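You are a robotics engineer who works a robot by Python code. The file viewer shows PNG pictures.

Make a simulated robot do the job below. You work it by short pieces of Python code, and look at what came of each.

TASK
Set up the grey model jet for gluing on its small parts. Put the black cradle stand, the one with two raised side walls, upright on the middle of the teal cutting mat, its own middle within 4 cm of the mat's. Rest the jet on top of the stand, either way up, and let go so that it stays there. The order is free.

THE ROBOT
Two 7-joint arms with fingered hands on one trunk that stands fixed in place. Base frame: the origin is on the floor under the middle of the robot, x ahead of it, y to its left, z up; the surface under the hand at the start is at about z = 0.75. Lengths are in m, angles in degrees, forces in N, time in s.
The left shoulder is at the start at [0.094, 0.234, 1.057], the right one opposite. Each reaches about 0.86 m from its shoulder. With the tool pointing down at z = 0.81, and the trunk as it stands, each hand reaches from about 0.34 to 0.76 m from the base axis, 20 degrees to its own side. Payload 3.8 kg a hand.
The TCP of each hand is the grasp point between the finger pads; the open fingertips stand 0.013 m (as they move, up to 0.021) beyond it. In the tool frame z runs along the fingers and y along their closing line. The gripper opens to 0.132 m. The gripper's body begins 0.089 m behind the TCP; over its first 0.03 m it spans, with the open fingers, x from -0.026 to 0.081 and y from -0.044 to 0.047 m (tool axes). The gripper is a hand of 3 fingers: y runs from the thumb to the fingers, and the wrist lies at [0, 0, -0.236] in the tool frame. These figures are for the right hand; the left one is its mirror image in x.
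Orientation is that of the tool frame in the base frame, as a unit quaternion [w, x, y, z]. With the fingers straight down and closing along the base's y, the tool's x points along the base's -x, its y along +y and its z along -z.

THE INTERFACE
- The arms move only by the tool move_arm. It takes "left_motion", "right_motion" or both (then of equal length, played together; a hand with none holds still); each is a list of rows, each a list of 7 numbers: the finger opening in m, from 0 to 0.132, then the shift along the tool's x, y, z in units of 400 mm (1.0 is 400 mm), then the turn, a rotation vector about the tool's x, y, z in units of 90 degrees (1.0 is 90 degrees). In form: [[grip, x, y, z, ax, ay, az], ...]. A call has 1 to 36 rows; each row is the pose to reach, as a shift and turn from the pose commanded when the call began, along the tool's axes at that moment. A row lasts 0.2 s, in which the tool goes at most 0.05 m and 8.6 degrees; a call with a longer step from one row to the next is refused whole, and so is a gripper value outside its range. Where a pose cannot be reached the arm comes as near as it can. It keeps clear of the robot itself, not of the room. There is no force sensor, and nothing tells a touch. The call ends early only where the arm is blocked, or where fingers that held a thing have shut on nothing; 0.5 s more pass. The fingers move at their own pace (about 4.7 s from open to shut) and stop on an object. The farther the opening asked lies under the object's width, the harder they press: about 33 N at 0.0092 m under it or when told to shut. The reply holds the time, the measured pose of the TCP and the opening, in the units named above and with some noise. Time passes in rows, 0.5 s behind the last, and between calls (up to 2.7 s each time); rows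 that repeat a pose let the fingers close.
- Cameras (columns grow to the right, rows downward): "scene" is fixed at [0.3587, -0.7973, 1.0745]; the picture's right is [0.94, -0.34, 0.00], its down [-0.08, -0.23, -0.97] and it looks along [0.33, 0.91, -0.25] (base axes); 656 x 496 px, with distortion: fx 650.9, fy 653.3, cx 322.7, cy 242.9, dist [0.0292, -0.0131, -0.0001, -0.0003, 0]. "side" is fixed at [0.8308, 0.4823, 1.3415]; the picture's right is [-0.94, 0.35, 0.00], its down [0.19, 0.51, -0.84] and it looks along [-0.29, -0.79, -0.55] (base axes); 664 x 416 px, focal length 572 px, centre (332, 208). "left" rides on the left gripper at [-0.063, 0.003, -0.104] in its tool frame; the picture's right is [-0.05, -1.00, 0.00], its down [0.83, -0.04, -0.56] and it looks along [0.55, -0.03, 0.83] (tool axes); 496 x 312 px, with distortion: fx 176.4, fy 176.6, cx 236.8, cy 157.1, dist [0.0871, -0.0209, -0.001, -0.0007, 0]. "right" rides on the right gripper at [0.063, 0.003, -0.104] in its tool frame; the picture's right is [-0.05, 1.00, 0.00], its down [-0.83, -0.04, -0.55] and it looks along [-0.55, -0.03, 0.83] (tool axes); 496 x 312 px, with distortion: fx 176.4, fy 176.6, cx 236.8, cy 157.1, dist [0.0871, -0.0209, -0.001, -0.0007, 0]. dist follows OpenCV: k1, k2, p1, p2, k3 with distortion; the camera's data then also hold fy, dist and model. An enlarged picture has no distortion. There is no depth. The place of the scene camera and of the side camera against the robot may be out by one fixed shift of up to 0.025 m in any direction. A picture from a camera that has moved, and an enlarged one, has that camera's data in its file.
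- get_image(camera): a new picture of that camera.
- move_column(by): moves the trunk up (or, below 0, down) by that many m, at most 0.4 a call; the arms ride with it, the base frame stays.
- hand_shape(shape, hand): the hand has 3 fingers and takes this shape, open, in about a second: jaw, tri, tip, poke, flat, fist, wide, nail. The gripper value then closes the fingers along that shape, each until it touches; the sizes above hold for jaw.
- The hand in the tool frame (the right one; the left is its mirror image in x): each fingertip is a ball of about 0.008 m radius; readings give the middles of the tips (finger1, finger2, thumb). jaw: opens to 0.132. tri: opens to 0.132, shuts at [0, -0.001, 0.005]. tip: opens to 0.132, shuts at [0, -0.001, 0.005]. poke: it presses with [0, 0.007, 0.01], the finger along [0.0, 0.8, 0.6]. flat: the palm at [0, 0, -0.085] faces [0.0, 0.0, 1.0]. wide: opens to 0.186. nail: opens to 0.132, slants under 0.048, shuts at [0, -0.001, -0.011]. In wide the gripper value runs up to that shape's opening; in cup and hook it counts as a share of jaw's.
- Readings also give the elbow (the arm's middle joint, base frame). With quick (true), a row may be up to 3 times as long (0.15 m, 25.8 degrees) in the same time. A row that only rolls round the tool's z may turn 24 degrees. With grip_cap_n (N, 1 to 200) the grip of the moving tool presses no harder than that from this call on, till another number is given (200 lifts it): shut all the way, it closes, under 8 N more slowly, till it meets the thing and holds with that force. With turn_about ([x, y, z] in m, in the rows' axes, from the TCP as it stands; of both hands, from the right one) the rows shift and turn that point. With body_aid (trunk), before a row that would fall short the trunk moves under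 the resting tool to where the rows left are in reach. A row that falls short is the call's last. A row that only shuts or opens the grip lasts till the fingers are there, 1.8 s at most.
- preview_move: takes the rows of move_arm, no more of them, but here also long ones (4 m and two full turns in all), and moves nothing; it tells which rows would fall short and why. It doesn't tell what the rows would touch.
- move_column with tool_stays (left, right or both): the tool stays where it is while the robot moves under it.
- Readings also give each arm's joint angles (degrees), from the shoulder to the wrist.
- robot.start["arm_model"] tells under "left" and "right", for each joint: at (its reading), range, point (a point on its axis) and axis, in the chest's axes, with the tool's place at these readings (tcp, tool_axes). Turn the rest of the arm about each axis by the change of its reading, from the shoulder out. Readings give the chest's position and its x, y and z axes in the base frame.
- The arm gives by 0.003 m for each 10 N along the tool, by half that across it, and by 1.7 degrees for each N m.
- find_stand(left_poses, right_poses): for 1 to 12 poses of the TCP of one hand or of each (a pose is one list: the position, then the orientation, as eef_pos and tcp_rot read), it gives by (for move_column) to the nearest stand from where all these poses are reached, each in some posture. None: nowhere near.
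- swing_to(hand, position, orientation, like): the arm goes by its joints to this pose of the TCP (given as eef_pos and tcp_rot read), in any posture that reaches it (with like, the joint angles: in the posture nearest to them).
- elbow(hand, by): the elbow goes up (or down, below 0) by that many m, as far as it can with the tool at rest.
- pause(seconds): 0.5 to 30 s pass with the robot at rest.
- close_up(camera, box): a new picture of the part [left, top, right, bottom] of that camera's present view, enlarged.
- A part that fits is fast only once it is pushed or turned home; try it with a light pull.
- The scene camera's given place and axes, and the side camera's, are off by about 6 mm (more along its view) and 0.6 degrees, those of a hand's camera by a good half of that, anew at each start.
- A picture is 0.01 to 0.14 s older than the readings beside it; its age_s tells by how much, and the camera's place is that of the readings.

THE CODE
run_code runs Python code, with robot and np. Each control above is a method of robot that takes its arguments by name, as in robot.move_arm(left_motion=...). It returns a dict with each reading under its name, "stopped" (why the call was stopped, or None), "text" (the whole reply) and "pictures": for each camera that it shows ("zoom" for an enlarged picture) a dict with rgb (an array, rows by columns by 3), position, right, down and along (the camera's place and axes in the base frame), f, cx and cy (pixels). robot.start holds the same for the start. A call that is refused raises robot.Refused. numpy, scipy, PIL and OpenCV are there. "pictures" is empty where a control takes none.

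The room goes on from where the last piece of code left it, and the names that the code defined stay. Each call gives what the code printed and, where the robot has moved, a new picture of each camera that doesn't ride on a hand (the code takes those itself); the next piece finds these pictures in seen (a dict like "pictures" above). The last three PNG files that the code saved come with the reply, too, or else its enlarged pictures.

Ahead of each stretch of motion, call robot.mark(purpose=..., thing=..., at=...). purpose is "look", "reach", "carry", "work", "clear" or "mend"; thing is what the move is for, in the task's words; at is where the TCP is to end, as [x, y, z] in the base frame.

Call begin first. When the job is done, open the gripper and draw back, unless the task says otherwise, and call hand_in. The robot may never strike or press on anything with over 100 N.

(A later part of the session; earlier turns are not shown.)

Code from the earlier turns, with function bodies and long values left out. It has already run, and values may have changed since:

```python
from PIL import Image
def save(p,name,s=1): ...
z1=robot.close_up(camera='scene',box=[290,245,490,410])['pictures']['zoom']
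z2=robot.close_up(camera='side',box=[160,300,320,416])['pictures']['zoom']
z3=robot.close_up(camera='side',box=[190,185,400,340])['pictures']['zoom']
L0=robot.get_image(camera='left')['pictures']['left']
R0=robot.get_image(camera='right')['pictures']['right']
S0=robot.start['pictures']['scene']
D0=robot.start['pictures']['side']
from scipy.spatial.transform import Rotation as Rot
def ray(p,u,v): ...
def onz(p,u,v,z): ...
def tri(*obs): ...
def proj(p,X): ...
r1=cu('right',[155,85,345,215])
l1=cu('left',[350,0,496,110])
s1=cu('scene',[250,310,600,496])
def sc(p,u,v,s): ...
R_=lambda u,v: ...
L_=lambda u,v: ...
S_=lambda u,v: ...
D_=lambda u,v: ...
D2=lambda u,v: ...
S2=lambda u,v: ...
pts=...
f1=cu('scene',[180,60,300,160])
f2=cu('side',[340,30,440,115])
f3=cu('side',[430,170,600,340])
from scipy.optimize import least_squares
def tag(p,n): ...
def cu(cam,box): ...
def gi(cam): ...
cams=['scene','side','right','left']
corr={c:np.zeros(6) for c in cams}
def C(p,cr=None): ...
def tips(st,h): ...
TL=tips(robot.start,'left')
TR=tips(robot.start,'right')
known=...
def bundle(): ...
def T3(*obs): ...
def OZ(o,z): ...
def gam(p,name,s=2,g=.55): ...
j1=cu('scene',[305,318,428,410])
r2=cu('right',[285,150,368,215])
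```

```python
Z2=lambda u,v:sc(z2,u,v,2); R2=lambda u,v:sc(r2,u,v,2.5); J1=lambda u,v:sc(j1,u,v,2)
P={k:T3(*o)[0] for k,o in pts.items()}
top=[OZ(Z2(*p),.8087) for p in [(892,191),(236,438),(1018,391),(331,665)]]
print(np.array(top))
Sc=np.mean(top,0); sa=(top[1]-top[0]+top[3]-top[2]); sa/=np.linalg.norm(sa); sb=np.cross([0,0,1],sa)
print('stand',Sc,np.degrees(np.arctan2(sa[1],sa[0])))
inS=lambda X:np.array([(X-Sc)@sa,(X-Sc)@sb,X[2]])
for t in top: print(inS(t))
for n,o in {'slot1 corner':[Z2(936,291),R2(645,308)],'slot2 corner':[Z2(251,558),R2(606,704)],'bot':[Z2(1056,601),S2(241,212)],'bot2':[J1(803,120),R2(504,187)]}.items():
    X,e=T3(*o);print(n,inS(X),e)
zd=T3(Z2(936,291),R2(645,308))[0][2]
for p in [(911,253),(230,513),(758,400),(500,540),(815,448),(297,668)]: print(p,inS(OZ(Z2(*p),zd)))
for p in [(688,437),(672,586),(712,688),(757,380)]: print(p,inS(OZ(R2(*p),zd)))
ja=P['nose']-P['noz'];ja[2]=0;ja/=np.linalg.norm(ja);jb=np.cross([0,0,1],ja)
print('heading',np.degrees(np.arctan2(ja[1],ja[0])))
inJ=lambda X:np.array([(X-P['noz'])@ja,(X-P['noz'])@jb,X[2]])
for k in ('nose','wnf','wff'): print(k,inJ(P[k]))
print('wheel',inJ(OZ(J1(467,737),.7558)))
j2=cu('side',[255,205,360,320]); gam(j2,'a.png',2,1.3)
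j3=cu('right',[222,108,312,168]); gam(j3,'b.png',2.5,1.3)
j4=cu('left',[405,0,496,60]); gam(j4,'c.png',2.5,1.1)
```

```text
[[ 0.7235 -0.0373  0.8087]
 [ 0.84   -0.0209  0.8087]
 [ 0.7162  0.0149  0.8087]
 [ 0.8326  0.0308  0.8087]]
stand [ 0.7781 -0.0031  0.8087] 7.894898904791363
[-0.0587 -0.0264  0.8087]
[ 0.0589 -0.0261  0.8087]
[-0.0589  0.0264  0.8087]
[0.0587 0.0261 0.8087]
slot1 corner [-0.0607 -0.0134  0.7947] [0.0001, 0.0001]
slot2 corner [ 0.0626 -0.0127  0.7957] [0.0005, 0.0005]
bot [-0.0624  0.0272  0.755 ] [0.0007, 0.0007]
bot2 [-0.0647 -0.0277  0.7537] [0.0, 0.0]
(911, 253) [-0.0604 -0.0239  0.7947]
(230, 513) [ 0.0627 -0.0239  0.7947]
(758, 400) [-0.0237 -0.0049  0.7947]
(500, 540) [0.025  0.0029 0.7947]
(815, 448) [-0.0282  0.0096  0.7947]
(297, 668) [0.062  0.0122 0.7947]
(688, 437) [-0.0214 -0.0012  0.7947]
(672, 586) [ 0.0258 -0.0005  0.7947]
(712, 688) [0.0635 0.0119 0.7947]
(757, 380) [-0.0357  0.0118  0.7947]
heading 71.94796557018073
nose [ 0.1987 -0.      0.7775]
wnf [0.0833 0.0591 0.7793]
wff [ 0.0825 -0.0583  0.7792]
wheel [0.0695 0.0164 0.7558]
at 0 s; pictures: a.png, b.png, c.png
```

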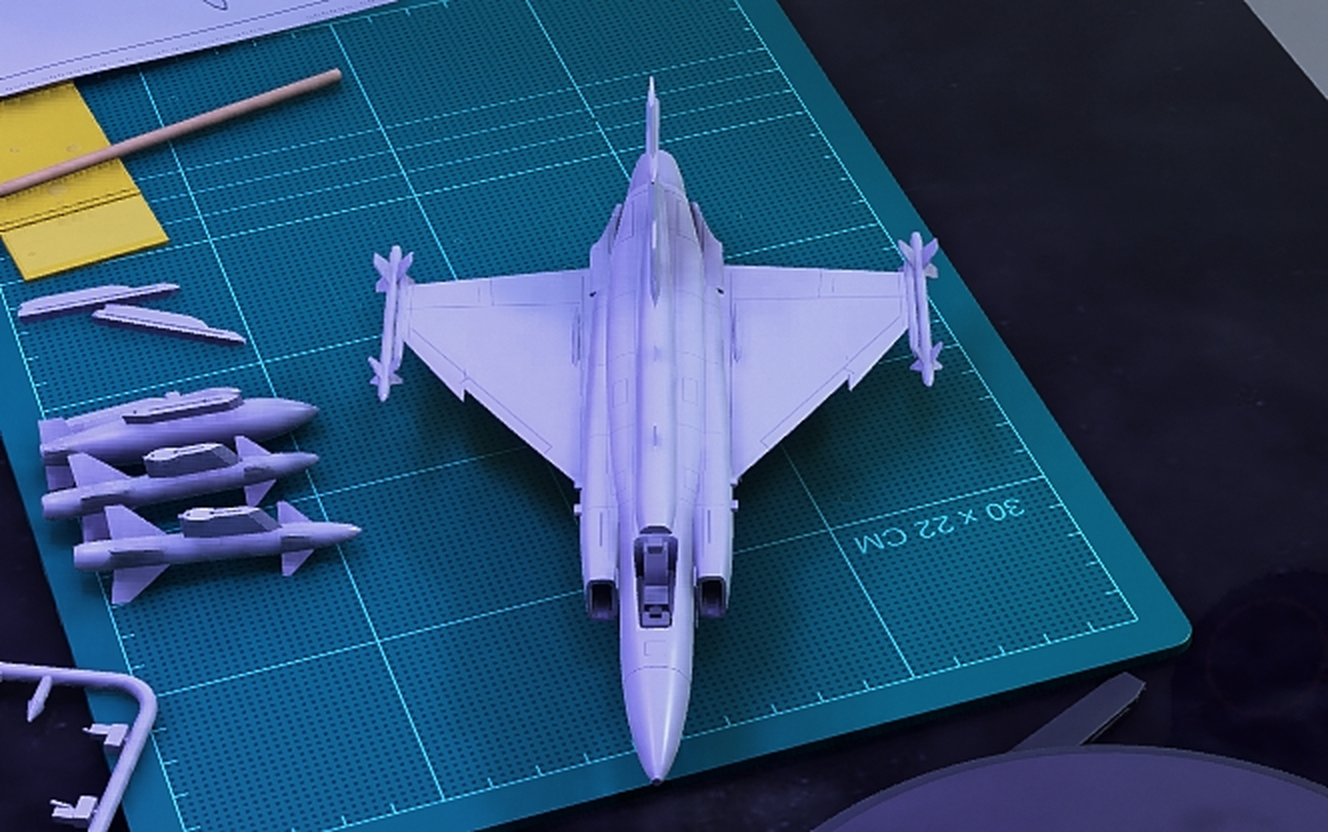

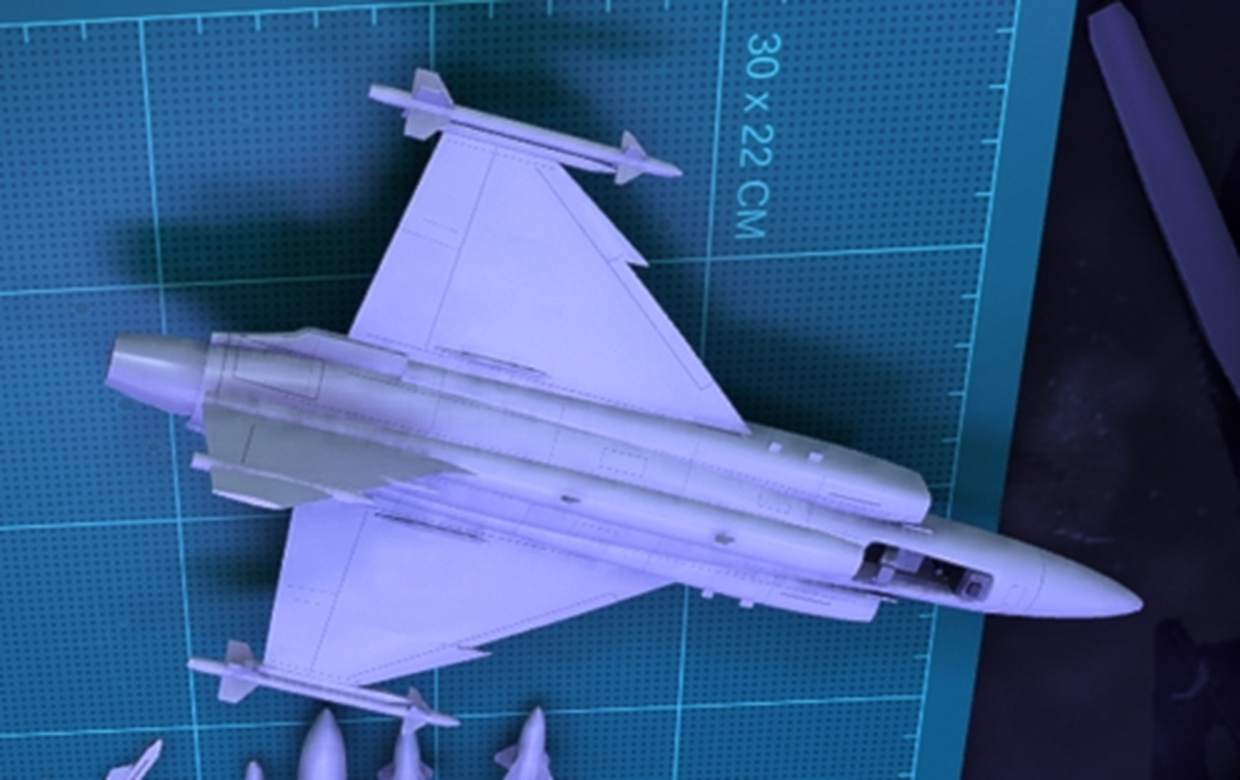

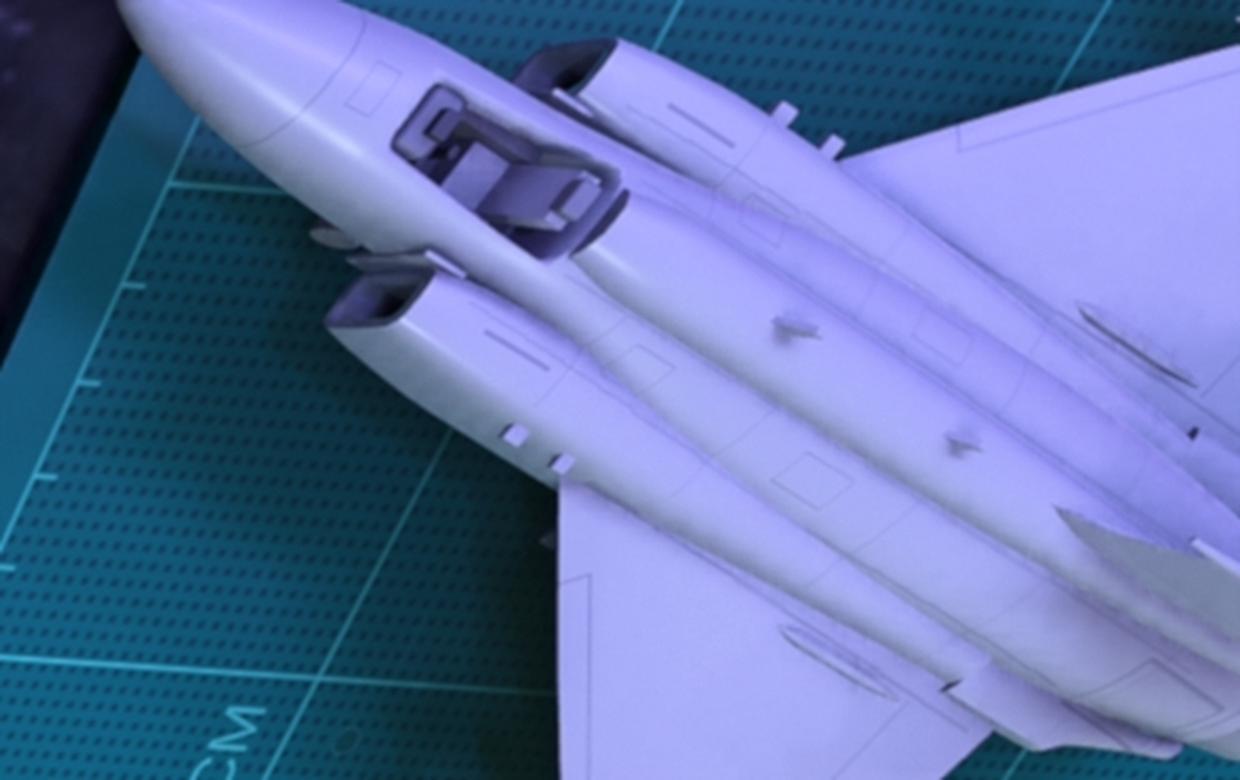

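```python
J2=lambda u,v:sc(j2,u,v,2);J3=lambda u,v:sc(j3,u,v,2.5);J4=lambda u,v:sc(j4,u,v,2.5)
jp={'rootL':[J1(449,356),J2(734,483),J3(749,433),J4(560,478)],
'rootR':[J1(742,353),J2(578,487)],
'pegL1':[J1(437,287),J2(736,504),J3(815,458),J4(514,434)],
'pegR1':[J1(731,283),J2(577,509),J3(746,603),J4(784,113)],
'intLtop':[J2(725,577),J4(403,317)],
'intLbot':[J2(724,613),J4(326,324)],
'ant1':[J1(596,255),J3(724,539),J4(795,325),J2(656,434)],
'fintop':[J1(681,375),J2(652,77),J3(212,492)],
'toothL':[J1(217,470),J2(851,391),J3(649,266)],
'toothR':[J1(1015,461),J2(463,401),J3(490,653)],
'teL':[J1(502,658),J2(725,265),J3(349,336)],
'mrL':[J1(55,708),J2(917,234),J3(371,91)],
'mrR':[J1(1271,691),J2(396,247),J3(190,663)],
}
JP={}
for k,o in jp.items():
    X,e=T3(*o);JP[k]=X;print(k,inJ(X),e)
for k in('nose','noz','wnf','wff'): JP[k]=P[k]
print('missile noses',[OZ(J2(*p),.760) for p in [(320,409),(319,458),(362,531),(246,340),(180,287)]])
print('turntable',[OZ((D0,u/2,v/2),.78) for u,v in [(615,700),(873,710),(740,616),(745,808)]])
print('tt',T3(sc(l1,33,391,2),sc(D0,799,674,2),S_(52,270)))
def Q(yaw,tilt=0,tilt_dir=0):
    # tool down, tool y at base angle 90+yaw; fingers lean towards tilt_dir
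    R=Rot.from_euler('z',yaw,degrees=True)*Rot.from_quat([0,1,0,0])
    d=np.radians(tilt_dir);ax=np.array([np.sin(d),-np.cos(d),0])
    return Rot.from_rotvec(ax*np.radians(tilt))*R
def wq(R): q=R.as_quat();return [float(q[3]),*map(float,q[:3])]
print(Q(0,20).as_matrix())
G=P['noz']+ja*.127;G[2]=.781;print(G)
for t in (0,10,20,30):
    print(t,robot.find_stand(left_poses=[[.778,-.003,.79]+wq(Q(8,t,8))])['text'])
for yaw in (-90,-60,-45,-30,0,30,70,90):
    print(yaw,robot.find_stand(left_poses=[[.65,-.248,.79]+wq(Q(yaw))])['text'])
for yaw in (72,-108):
    print('R',yaw,robot.find_stand(right_poses=[list(G)+wq(Q(yaw))])['text'])
```

```text
rootL [0.1129 0.0159 0.7793] [0.0003, 0.0004, 0.0003, 0.0002]
rootR [ 0.1129 -0.016   0.7793] [0.0001, 0.0001]
pegL1 [0.1246 0.016  0.7828] [0.0004, 0.0006, 0.0005, 0.0004]
pegR1 [ 0.1244 -0.0161  0.7828] [0.0003, 0.0002, 0.0002, 0.0001]
intLtop [0.1498 0.0136 0.786 ] [0.0003, 0.0003]
intLbot [0.1487 0.0135 0.7751] [0.0001, 0.0001]
ant1 [0.1119 0.0001 0.7914] [0.0003, 0.0002, 0.0004, 0.0006]
fintop [0.018  0.0005 0.8171] [0.0004, 0.0003, 0.0003]
toothL [0.084  0.0416 0.7794] [0.0003, 0.0003, 0.0003]
toothR [ 0.0832 -0.0411  0.7794] [0.0001, 0.0001, 0.0002]
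teL [0.0382 0.0156 0.7796] [0.0005, 0.0004, 0.0004]
mrL [0.0289 0.0589 0.7796] [0.0007, 0.0006, 0.0006]
mrR [ 0.0284 -0.0578  0.7798] [0.0005, 0.0004, 0.0004]
missile noses [array([ 0.6926, -0.2311,  0.76  ]), array([ 0.6971, -0.2147,  0.76  ]), array([ 0.6946, -0.1878,  0.76  ]), array([ 0.702 , -0.2611,  0.76  ]), array([ 0.7115, -0.2859,  0.76  ])]
turntable [array([ 0.6859, -0.0095,  0.78  ]), array([0.5362, 0.0557, 0.78  ]), array([ 0.5804, -0.052 ,  0.78  ]), array([0.6417, 0.0951, 0.78  ])]
tt (array([0.5711, 0.0193, 0.7889]), [0.0009, 0.0006, 0.0006])
[[-0.9397  0.      0.342 ]
 [ 0.      1.      0.    ]
 [-0.342   0.     -0.9397]]
[ 0.6428 -0.1445  0.781 ]
0 by: None
10 by: None
20 by: None
30 by: None
-90 by: None
-60 by: None
-45 by: None
-30 by: None
0 by: None
30 by: None
70 by: None
90 by: None
R 72 by: -0.1
R -108 by: -0.1
at 0 s; pictures: scene, side
```

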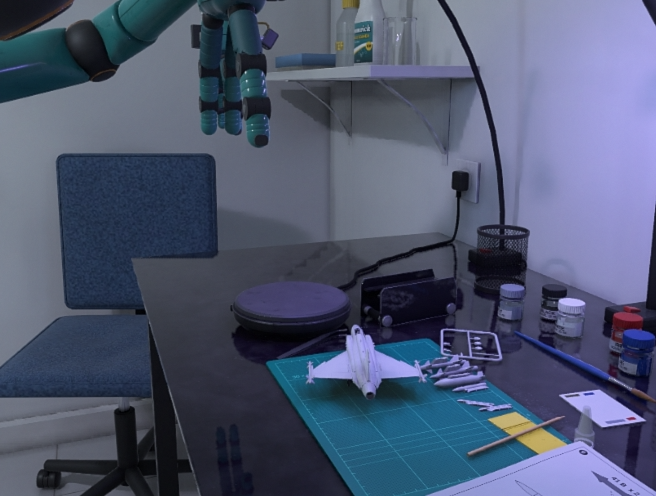

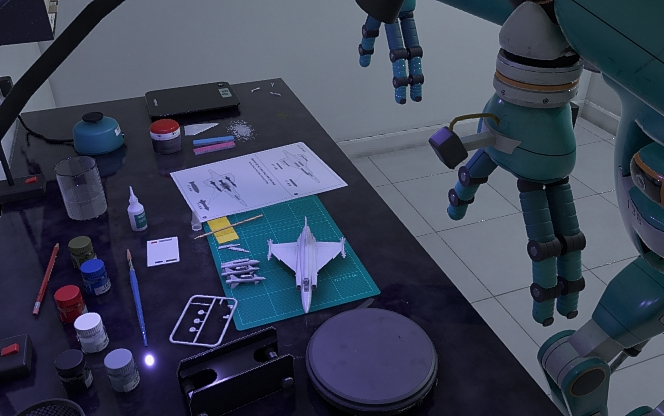

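```python
X,e=T3(R_(935,36),(L0,534/2,57/2));print('mirror',X,e,'lamp z',2*.753-X[2])
h1=cu('left',[200,0,340,88]);gam(h1,'a.png',2,.45)
h2=cu('right',[255,55,355,120]);gam(h2,'b.png',2,.45)
gam(S0,'c.png',2,.7)
AM=robot.start['arm_model']
def fk(h,q,st):
    m=AM[h];Rr=np.eye(3);t=np.zeros(3);ps=[]
    for i in range(7):
        p=np.array(m['point'][i]);a=np.array(m['axis'][i]);a/=np.linalg.norm(a)
        ps.append(Rr@p+t)
        Ri=Rot.from_rotvec(a*np.radians(q[i]-m['at'][i])).as_matrix()
        t=t+Rr@(p-Ri@p);Rr=Rr@Ri
    Cx=np.array(st['chest axes']).T;c=np.array(st['chest position'])
    return Cx@(Rr@m['tcp']+t)+c, Cx@Rr@np.array(m['tool_axes']).T, np.array(ps)@Cx.T+c
st=robot.start
for h in('left','right'): print(*fk(h,st[h+'_joint angles'],st),sep='\n')
def ik(h,p,R,q0,st):
    rg=np.array(AM[h]['range']);q0=np.clip(q0,rg[:,0]+.1,rg[:,1]-.1)
    def r(q):
        a,b,_=fk(h,q,st);return np.r_[(a-p)*1000,np.degrees((Rot.from_matrix(b)*R.inv()).as_rotvec())*3,(q-q0)*.01]
    s=least_squares(r,q0,bounds=(rg[:,0],rg[:,1]));return s.x,np.linalg.norm(s.fun[:6])
for t in(35,45,55):
    q,e=ik('left',np.array([.77,-.004,.79]),Q(8,t,8),st['left_joint angles'],st);print('pick',t,q.round(),round(e,1),fk('left',q,st)[2][3])
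    for y in(-60,-70,-80,-90):
        q2,e=ik('left',np.array([.64,-.24,.793]),Q(y,t,y),q,st);print('   place',y,q2.round(),round(e,1),fk('left',q2,st)[2][3])
q,e=ik('right',G,Q(72),st['right_joint angles'],st);print(q.round(),e)
q,e=ik('right',np.array([.64,-.24,.825]),Q(110),q,st);print(q.round(),e)
```

```text
mirror [0.6413 0.0539 0.284 ] [0.0004, 0.0004] lamp z 1.2219768126365615
[0.5532 0.1544 1.0197]
[[-1.     -0.0012 -0.0001]
 [-0.0011  1.      0.    ]
 [ 0.0001  0.     -1.    ]]
[[0.064  0.1735 1.0389]
 [0.0937 0.2333 1.0564]
 [0.1769 0.2794 1.0735]
 [0.3823 0.3624 1.1258]
 [0.4531 0.3077 1.1699]
 [0.5533 0.1545 1.2561]
 [0.5532 0.1545 1.2011]]
[ 0.4845 -0.2378  1.0388]
[[-1.      0.0001  0.0009]
 [ 0.0002  1.     -0.0001]
 [-0.0009 -0.0001 -1.    ]]
[[ 0.0639 -0.1743  1.0389]
 [ 0.0936 -0.2343  1.0559]
 [ 0.1567 -0.3045  1.0769]
 [ 0.3211 -0.4488  1.1399]
 [ 0.3881 -0.3936  1.1889]
 [ 0.4843 -0.2378  1.2752]
 [ 0.4843 -0.2378  1.2202]]
pick 35 [ 114.   18.  -78.   39. -122.   65.  -27.] 0.0 [0.4089 0.1689 1.0186]
   place -60 [ 112.    6.  -66.   42. -103.   54.  -93.] 0.0 [0.3892 0.1136 0.9992]
   place -70 [ 112.    3.  -59.   32.  -98.   57. -114.] 0.0 [0.3827 0.0991 0.9985]
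   place -80 [ 117.   -4.  -61.   11.  -81.   60. -139.] 3.0 [0.3633 0.058  1.019 ]
   place -90 [ 118.   -2.  -77.   11.  -61.   60. -151.] 14.6 [0.3663 0.0629 1.0181]
pick 45 [ 111.   22.  -79.   53. -137.   65.  -13.] 0.0 [0.4115 0.1963 1.005 ]
   place -60 [ 107.   14.  -68.   56. -109.   43.  -85.] 0.0 [0.3994 0.1587 0.9782]
   place -70 [ 104.   10.  -57.   48. -102.   49. -109.] 0.0 [0.3925 0.1477 0.9634]
   place -80 [ 105.    5.  -46.   34.  -97.   56. -133.] 0.0 [0.3844 0.1196 0.9687]
   place -90 [ 114.   -1.  -60.   11.  -67.   59. -159.] 6.9 [0.3721 0.0762 1.0047]
pick 55 [ 108.   23.  -81.   60. -152.   66.   -2.] 0.0 [0.4101 0.208  0.9897]
   place -60 [ 108.   19.  -81.   64. -113.   25.  -71.] 0.0 [0.4071 0.1876 0.987 ]
   place -70 [  97.   14.  -55.   55. -103.   39. -111.] 0.0 [0.3886 0.1767 0.9314]
   place -80 [  97.    7.  -39.   42.  -97.   51. -138.] 0.0 [0.3796 0.1456 0.9289]
   place -90 [ 109.   -1.  -33.   11.  -83.   60. -167.] 2.6 [0.3755 0.089  0.9879]
[107.  44. -71.  64. -94.  88.  61.] 0.006567415658183662
[107.  57. -68.  68. -91.  92.  15.] 0.002079511803979015
at 0 s; pictures: a.png, b.png, c.png
```

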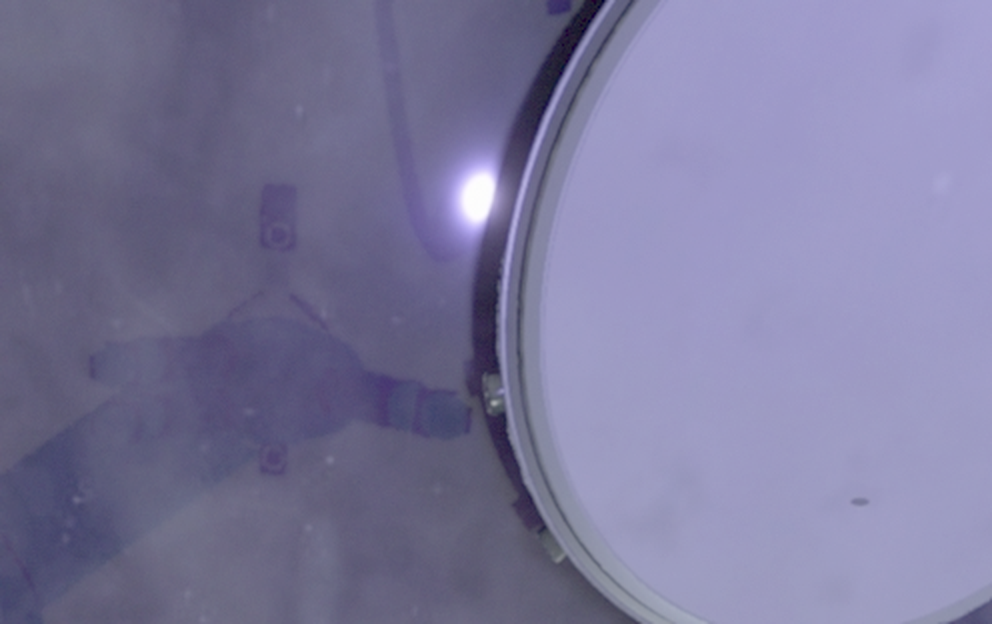

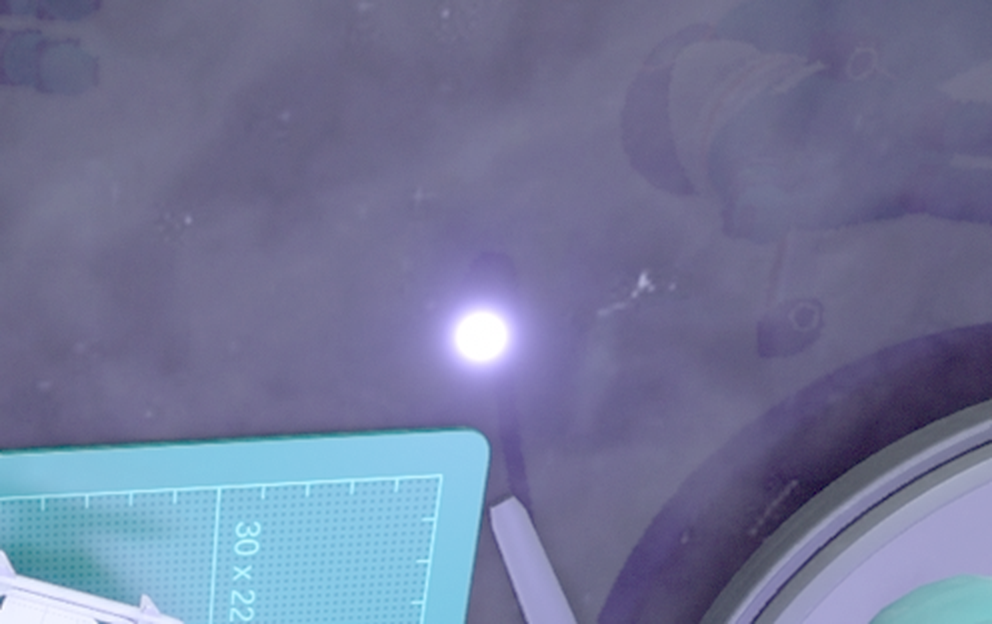

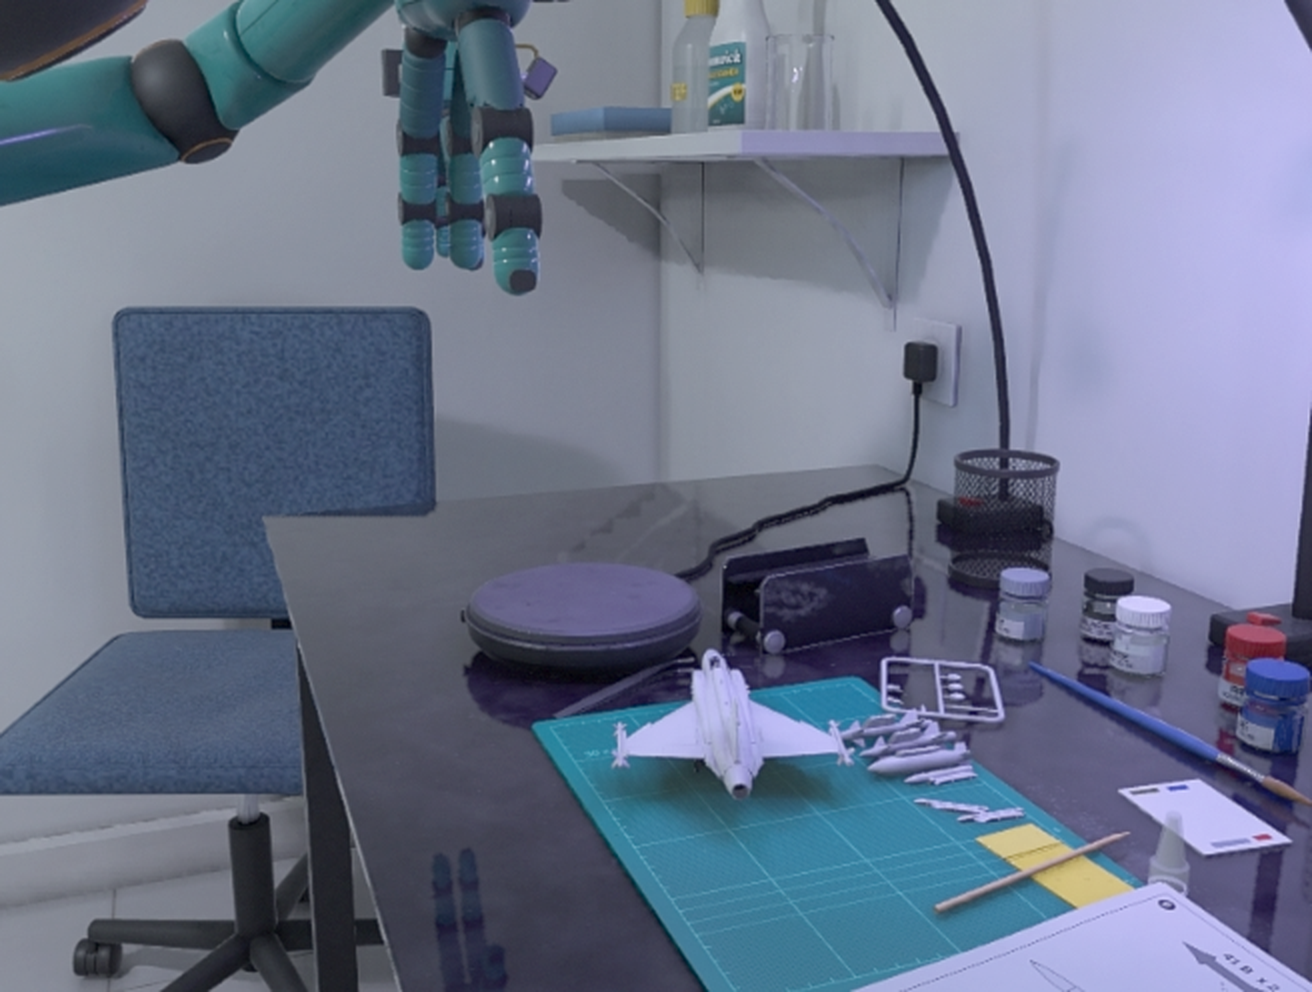

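```python
from scipy.interpolate import BSpline
from scipy.spatial.transform import Slerp
def RQ(q): return Rot.from_quat([*q[1:],q[0]])
last=robot.start
cmd={h:[np.array(last[h+'_eef_pos']),Q(0),.132] for h in('left','right')}
def ease(n): t=np.arange(1,n+1)/n; return .75*(3*t*t-2*t**3)+.25*t
def path(h,ctrl,R,n,grip=None,rwin=(0,1)):
    p0,R0_,g0=cmd[h];cp=np.array([p0]+[np.array(c,float) for c in ctrl]);k=min(2,len(cp)-1)
    kn=np.r_[[0]*k,np.linspace(0,1,len(cp)-k+1),[1]*k];pp=BSpline(kn,cp,k)(np.linspace(0,1,400))
    L=np.r_[0,np.cumsum(np.linalg.norm(np.diff(pp,axis=0),axis=1)+1e-9)];L/=L[-1]
    sl=Slerp([0,1],Rot.concatenate([R0_,R]));out=[]
    for s in ease(n):
        p=np.array([np.interp(s,L,pp[:,i]) for i in range(3)])
        u=np.clip((s-rwin[0])/(rwin[1]-rwin[0]),0,1)
        out.append([p,sl(u),g0 if grip is None else grip])
    return out
def rows(h,ps):
    p0,R0_,_=cmd[h]
    return [[float(g),*map(float,R0_.inv().apply(p-p0)/.4),*map(float,np.degrees((R0_.inv()*R).as_rotvec())/90)] for p,R,g in ps]
def prev(**k):
    print(robot.preview_move(**{h+'_motion':rows(h,v) for h,v in k.items()})['text'])
def go(cap=None,**k):
    global last
    a={h+'_motion':rows(h,v) for h,v in k.items()}
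    if cap: a['grip_cap_n']=cap
    last=robot.move_arm(**a);print(last['text'])
    for h,v in k.items():
        cmd[h]=list(v[-1])
        print(h,'err',np.array(last[h+'_eef_pos'])-cmd[h][0],np.degrees((RQ(last[h+'_tcp_rot'])*cmd[h][1].inv()).as_rotvec()))
    return last
G=P['noz']+ja*.131;G[2]=.786
pr=path('right',[[.62,-.155,.96],[G[0],G[1],.845]],Q(71.95),14,grip=.062,rwin=(0,.95))
prev(right=pr)
```

```text
every row is in reach
right fingertips at the last pose, as now bent (base frame): [[0.57, -0.129, 0.841], [0.578, -0.107, 0.841], [0.716, -0.164, 0.842]]
at 0 s; pictures: scene, side
```

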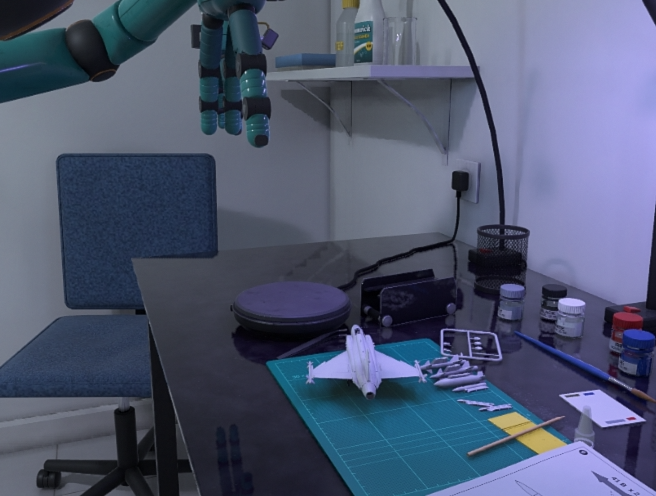

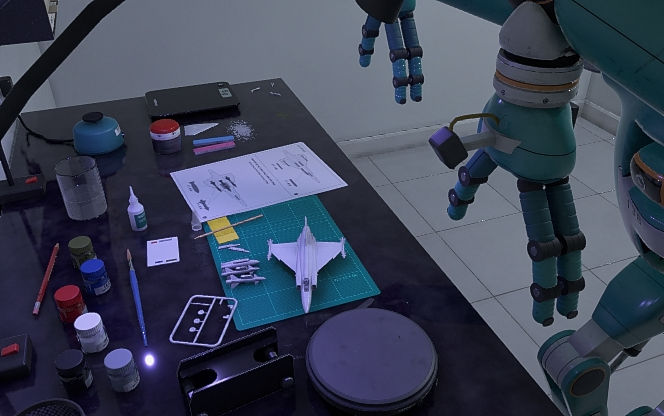

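```python
robot.mark(purpose='reach',thing='grey model jet',at=[float(v) for v in G])
pr=path('right',[[.62,-.155,.96],[G[0],G[1],.835]],Q(71.95),14,grip=.056,rwin=(0,.95))
go(right=pr)
R1=gi('right');k1=cu('right',[150,30,330,170]);gam(k1,'a.png',2.5,1.2)
k2=cu('scene',[290,240,450,410]);gam(k2,'b.png',2,.8)
k3=cu('side',[240,170,380,320]);gam(k3,'c.png',2,.9)
for k,X in JP.items(): print(k,(proj(C(k1),X)[0]+.5)*2.5-.5)
T=tips(last,'right');print([inJ(t) for t in T]);print(proj(C(k2),T)*2,proj(C(k3),T)*2)
```

```text
time: 3.2
left_eef_pos: [0.5529, 0.1543, 1.0201]
left_tcp_rot: [0.0, 0.001, 1.0, 0.0]
left_opening: 0.132
left_shape: jaw
left_fingertips: [[-0.0118, 0.0744, 0.0052], [0.012, 0.0744, 0.0048], [0.0002, -0.0743, 0.0038]]
left_joint angles: [121.6, 55.8, -54.7, 81.9, -82.4, 115.2, -33.1]
left_elbow: [0.3854, 0.3644, 1.1258]
right_eef_pos: [0.6455, -0.1407, 0.8346]
right_tcp_rot: [0.0, -0.588, 0.809, 0.0]
right_opening: 0.0559
right_shape: jaw
right_fingertips: [[0.0112, 0.0364, 0.0047], [-0.0117, 0.0358, 0.0044], [-0.0005, -0.0372, 0.0041]]
right_joint angles: [115.0, 46.2, -75.5, 63.4, -87.0, 90.3, 60.5]
right_elbow: [0.4076, -0.32, 1.0692]
right joints allow a turn about the tool's z of: [110.0, -230.0]
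trunk travel left (down, up): [-0.35, 0.132]
chest position: [0.0466, -0.0003, 1.0483]
chest axes: [[0.8736, -0.0001, -0.4867], [0.0, 1.0, -0.0001], [0.4867, 0.0, 0.8736]]
right err [ 0.0015  0.     -0.0004] [0.     0.     0.0711]
rootL [720.4244 375.5611]
rootR [513.1826 385.3473]
pegL1 [722.5579 457.2738]
pegR1 [518.4141 465.3206]
intLtop [707.6542 609.7418]
intLbot [702.0477 574.7182]
ant1 [618.1576 397.712 ]
fintop [ 572.5214 -807.6228]
toothL [911.8149 152.5588]
toothR [312.2347 180.1447]
teL [ 727.0995 -294.7378]
mrL [1137.7776 -443.3561]
mrR [  55.7291 -371.4132]
nose [634.9043 806.6449]
noz [ 565.6114 -847.5571]
wnf [1041.7264  139.3685]
wff [189.6479 181.0772]
[array([0.1203, 0.035 , 0.8299]), array([0.1432, 0.0344, 0.8302]), array([ 0.1321, -0.0386,  0.8305])]
[[418.752  390.0276]
 [417.1052 350.997 ]
 [792.9443 364.1669]] [[772.5736 429.4799]
 [773.7888 483.1537]
 [487.8324 463.5335]]
at 3 s; pictures: scene, side, a.png, b.png, c.png
```

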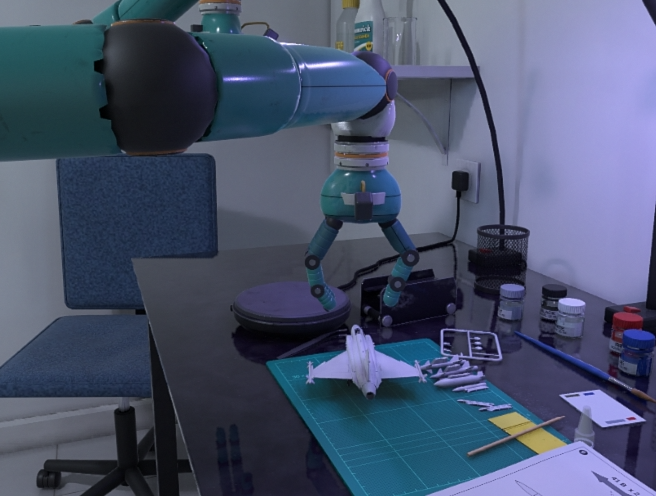

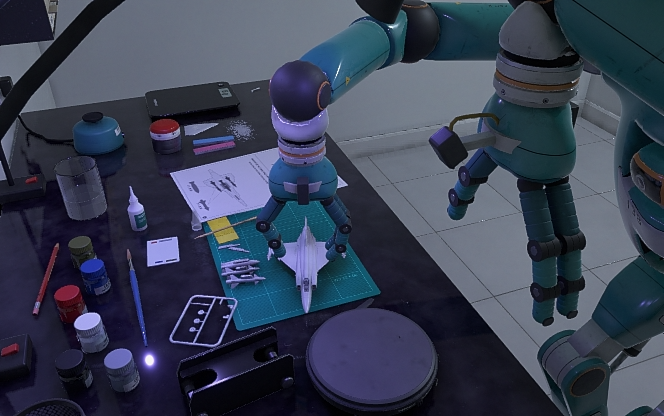

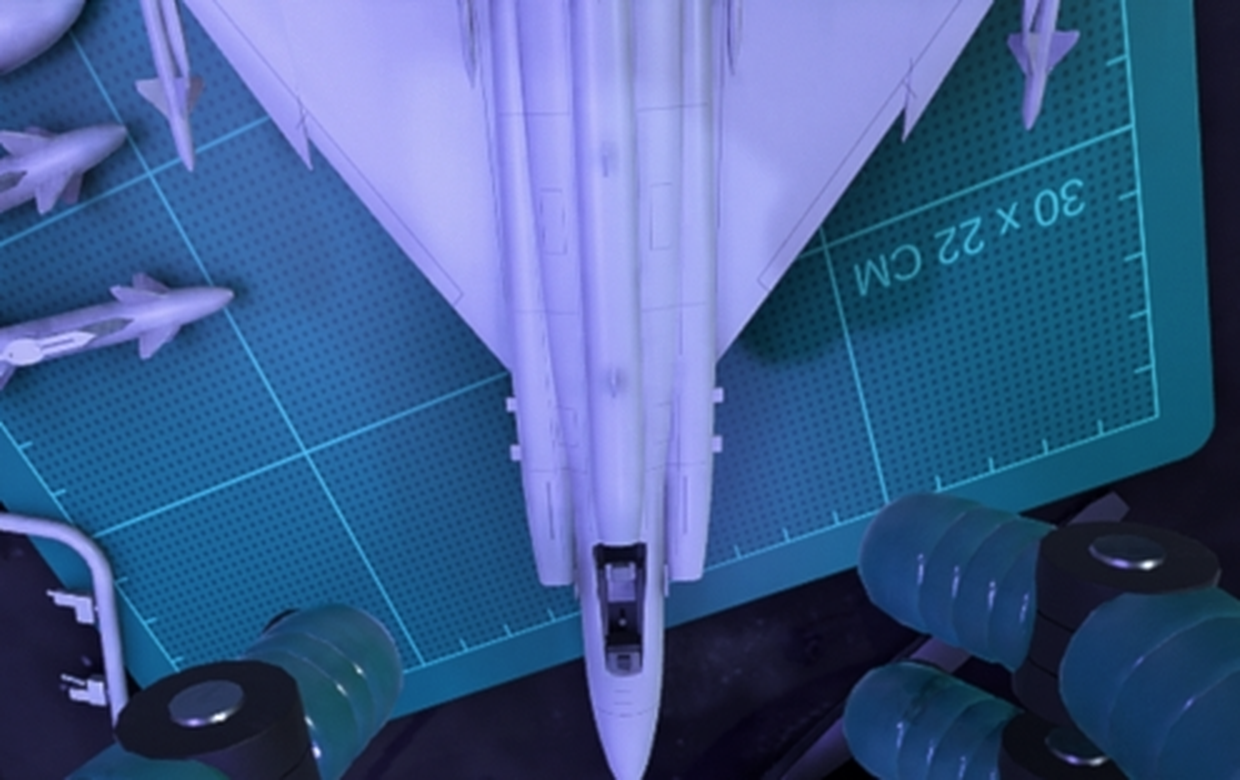

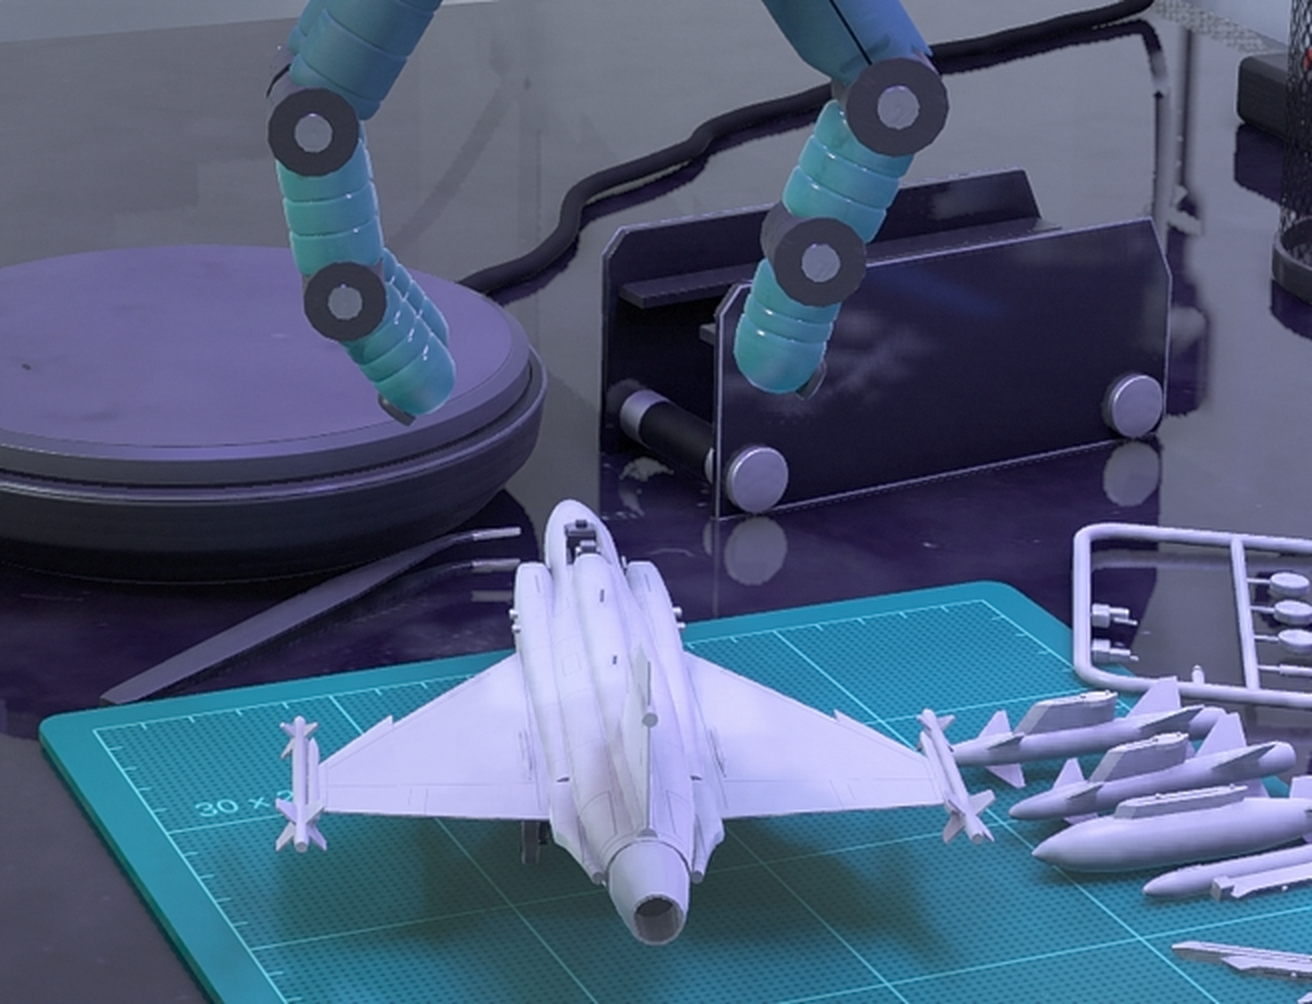

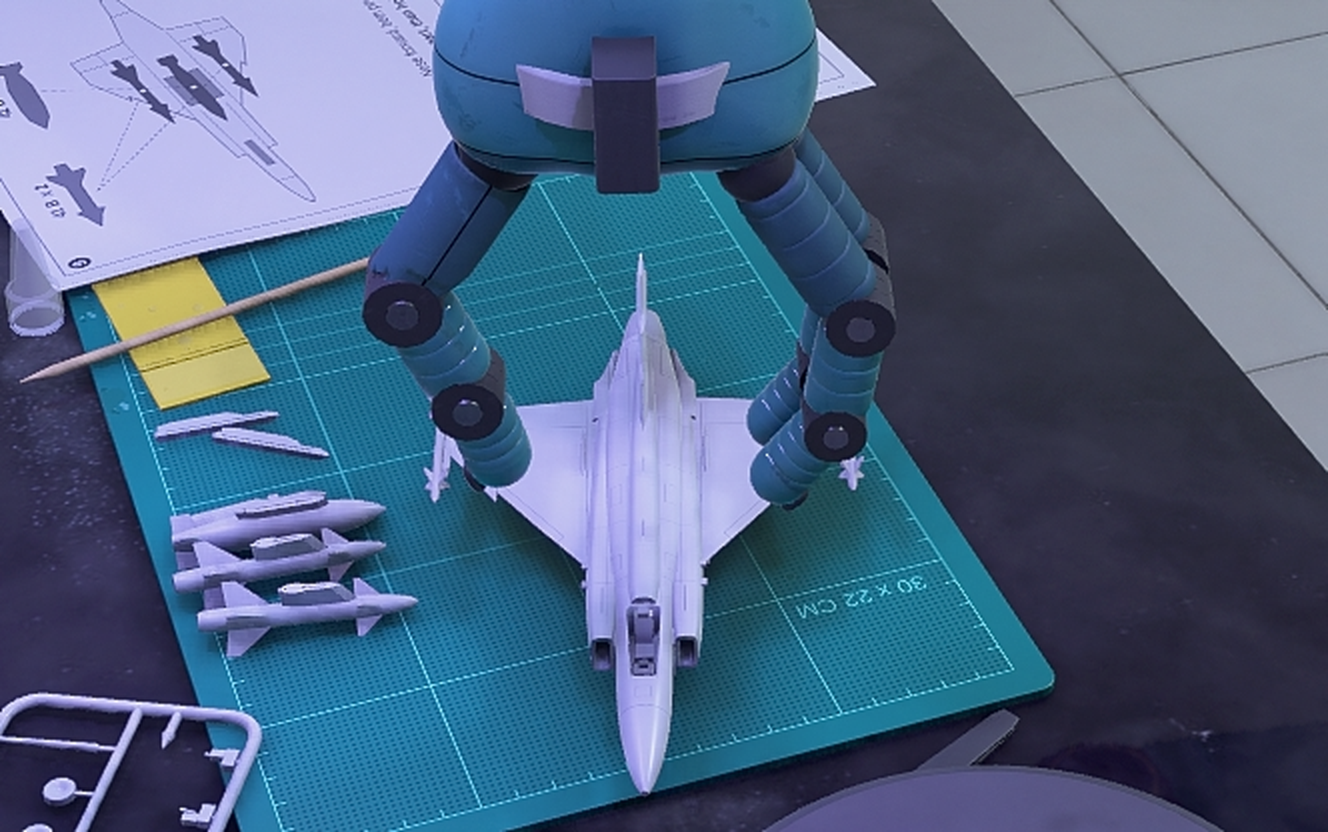

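```python
K1=lambda u,v:sc(k1,u,v,2.5)
for k in jp: pts[k]=list(jp[k])
for k,uv in {'rootL':(717,360),'rootR':(512,373),'pegL1':(717,443),'pegR1':(516,453),'ant1':(615,382),'toothL':(904,141),'toothR':(311,169),'wnf':(1030,129),'wff':(190,171),'A':(1158,415)}.items(): pts[k].append(K1(*uv))
known+=[(T[0],sc(k2,417,377,2)),(T[2],sc(k2,778,350,2)),(T[1],sc(k3,778,478,2)),(T[2],sc(k3,500,457,2)),(T[0],sc(k3,774,419,2))]
bundle()
P={k:T3(*o)[0] for k,o in pts.items()}
ja=P['nose']-P['noz'];ja[2]=0;ja/=np.linalg.norm(ja);jb=np.cross([0,0,1],ja)
print('heading',np.degrees(np.arctan2(ja[1],ja[0])))
for k in P: print(k,P[k],inJ(P[k]),T3(*pts[k])[1])
print([inJ(t) for t in T])
```

```text
scene [ 0.0049  0.0049 -0.009 ] [0.7767 0.1141 0.0932]
side [-0.004   0.0056  0.0032] [-0.3918  0.011   0.3467]
right [-0.0009  0.0004 -0.0003] [ 0.3171 -0.5629  0.0045]
left [-0.0061 -0.001   0.0001] [ 0.1105 -0.2268 -0.1374]
shift [ 0.0034 -0.0032 -0.0052] cost 22.23702881210528
heading 71.87267017378872
A [ 0.5511 -0.1095  0.7524] [0.134  0.0995 0.7524] [0.0003, 0.0002, 0.0004, 0.0003, 0.0005]
B [ 0.7526 -0.1102  0.7525] [ 0.1961 -0.0922  0.7525] [0.0012, 0.0019, 0.0009]
C [ 0.551  -0.3912  0.7511] [-0.1337  0.012   0.7511] [0.0001, 0.0001]
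nose [ 0.6662 -0.0777  0.7745] [0.2001 0.     0.7745] [0.0001, 0.0003, 0.0003]
noz [ 0.604  -0.2678  0.7766] [0.     0.     0.7766] [0.0007, 0.0007]
wnf [ 0.5737 -0.1694  0.7764] [0.0841 0.0594 0.7764] [0.0005, 0.0003, 0.0006, 0.0005, 0.0004]
wff [ 0.6859 -0.2069  0.7763] [ 0.0834 -0.0589  0.7763] [0.0007, 0.0006, 0.0006, 0.0002]
tp1 [ 0.6562 -0.3627  0.7553] [-0.0739 -0.0791  0.7553] [0.0003, 0.0002, 0.0002]
tp2 [ 0.7836 -0.335   0.7559] [-0.008  -0.1916  0.7559] [0.0003, 0.0004, 0.0001]
y1 [ 0.711  -0.3118  0.7536] [-0.0085 -0.1153  0.7536] [0.0003, 0.0004, 0.0005]
y2 [ 0.7457 -0.3087  0.7537] [ 0.0053 -0.1474  0.7537] [0.0002, 0.0003, 0.0003]
st1 [ 0.7252 -0.0378  0.8063] [ 0.2563 -0.0436  0.8063] [0.0003, 0.0003]
st2 [ 0.8424 -0.0226  0.8061] [ 0.3073 -0.1503  0.8061] [0.0, 0.0]
st3 [0.7177 0.0129 0.8064] [ 0.3021 -0.0208  0.8064] [0.0001, 0.0001]
st4 [0.8357 0.0279 0.8056] [ 0.3531 -0.1282  0.8056] [0.0001, 0.0001]
rootL [ 0.6242 -0.1548  0.7764] [0.1137 0.016  0.7764] [0.0003, 0.0003, 0.0003, 0.0002, 0.0003]
rootR [ 0.6548 -0.1646  0.7765] [ 0.1139 -0.0162  0.7765] [0.0001, 0.0002, 0.0002]
pegL1 [ 0.6277 -0.1435  0.78  ] [0.1256 0.0161 0.78  ] [0.0003, 0.0004, 0.0004, 0.0003, 0.0002]
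pegR1 [ 0.6584 -0.1537  0.7801] [ 0.1254 -0.0162  0.7801] [0.0002, 0.0002, 0.0001, 0.0001, 0.0001]
intLtop [ 0.6379 -0.1206  0.7827] [0.1505 0.0136 0.7827] [0.0003, 0.0003]
intLbot [ 0.6376 -0.1217  0.7716] [0.1493 0.0135 0.7716] [0.0001, 0.0001]
ant1 [ 0.639  -0.1606  0.7887] [0.1128 0.0001 0.7887] [0.0002, 0.0002, 0.0004, 0.0004, 0.0002]
fintop [ 0.6094 -0.2501  0.8147] [0.0185 0.0004 0.8147] [0.0002, 0.0002, 0.0002]
toothL [ 0.5906 -0.1742  0.7765] [0.0848 0.0419 0.7765] [0.0002, 0.0002, 0.0002, 0.0001]
toothR [ 0.6697 -0.2009  0.7765] [ 0.084  -0.0416  0.7765] [0.0001, 0.0001, 0.0001, 0.0001]
teL [ 0.6012 -0.2262  0.7767] [0.0387 0.0156 0.7767] [0.0003, 0.0002, 0.0002]
mrL [ 0.5567 -0.2214  0.7767] [0.0294 0.0594 0.7767] [0.0004, 0.0004, 0.0004]
mrR [ 0.6685 -0.2587  0.7769] [ 0.0287 -0.0585  0.7769] [0.0003, 0.0003, 0.0003]
[array([0.1224, 0.0365, 0.8299]), array([0.1453, 0.0359, 0.8302]), array([ 0.1343, -0.0371,  0.8305])]
at 3 s; pictures: none, as the robot has not moved
```

```python
G=P['noz']+ja*.132+jb*.0005;G[2]=.7805
Gc=G-np.array([.001,0,0])
robot.mark(purpose='reach',thing='grey model jet',at=[float(v) for v in G])
pr=path('right',[Gc],Q(71.9),5)
pr+=[[Gc,Q(71.9),.018]]*2
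go(cap=14,right=pr)
k1=cu('right',[150,60,330,200]);gam(k1,'a.png',2.5,1.2)
k2=cu('scene',[290,280,450,410]);gam(k2,'b.png',2,.8)
T=tips(last,'right');print([inJ(t) for t in T])
grasp_st=last
```

```text
time: 5.9
left_eef_pos: [0.5528, 0.1543, 1.0201]
left_tcp_rot: [0.0, 0.001, 1.0, 0.0]
left_opening: 0.132
left_shape: jaw
left_fingertips: [[-0.0118, 0.0744, 0.0052], [0.012, 0.0744, 0.0048], [0.0002, -0.0743, 0.0038]]
left_joint angles: [121.6, 55.8, -54.7, 81.9, -82.4, 115.2, -33.1]
left_elbow: [0.3854, 0.3644, 1.1258]
right_eef_pos: [0.6444, -0.1426, 0.7819]
right_tcp_rot: [0.0, -0.588, 0.809, 0.0]
right_opening: 0.0268
right_shape: jaw
right_fingertips: [[0.0117, 0.0213, 0.0048], [-0.0123, 0.0191, 0.0051], [-0.0005, -0.0204, 0.0032]]
right_joint angles: [110.4, 45.0, -76.7, 63.3, -89.3, 85.3, 60.6]
right_elbow: [0.4036, -0.3229, 1.0406]
right joints allow a turn about the tool's z of: [110.0, -230.0]
trunk travel left (down, up): [-0.35, 0.132]
chest position: [0.0465, -0.0004, 1.0483]
chest axes: [[0.8736, 0.0, -0.4866], [0.0, 1.0, 0.0], [0.4866, 0.0, 0.8736]]
right err [ 0.0008 -0.0004  0.0014] [0.     0.     0.1211]
[array([0.1198, 0.0218, 0.7771]), array([0.1438, 0.0197, 0.7768]), array([ 0.1321, -0.0198,  0.7787])]
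at 6 s; pictures: scene, side, a.png, b.png
```

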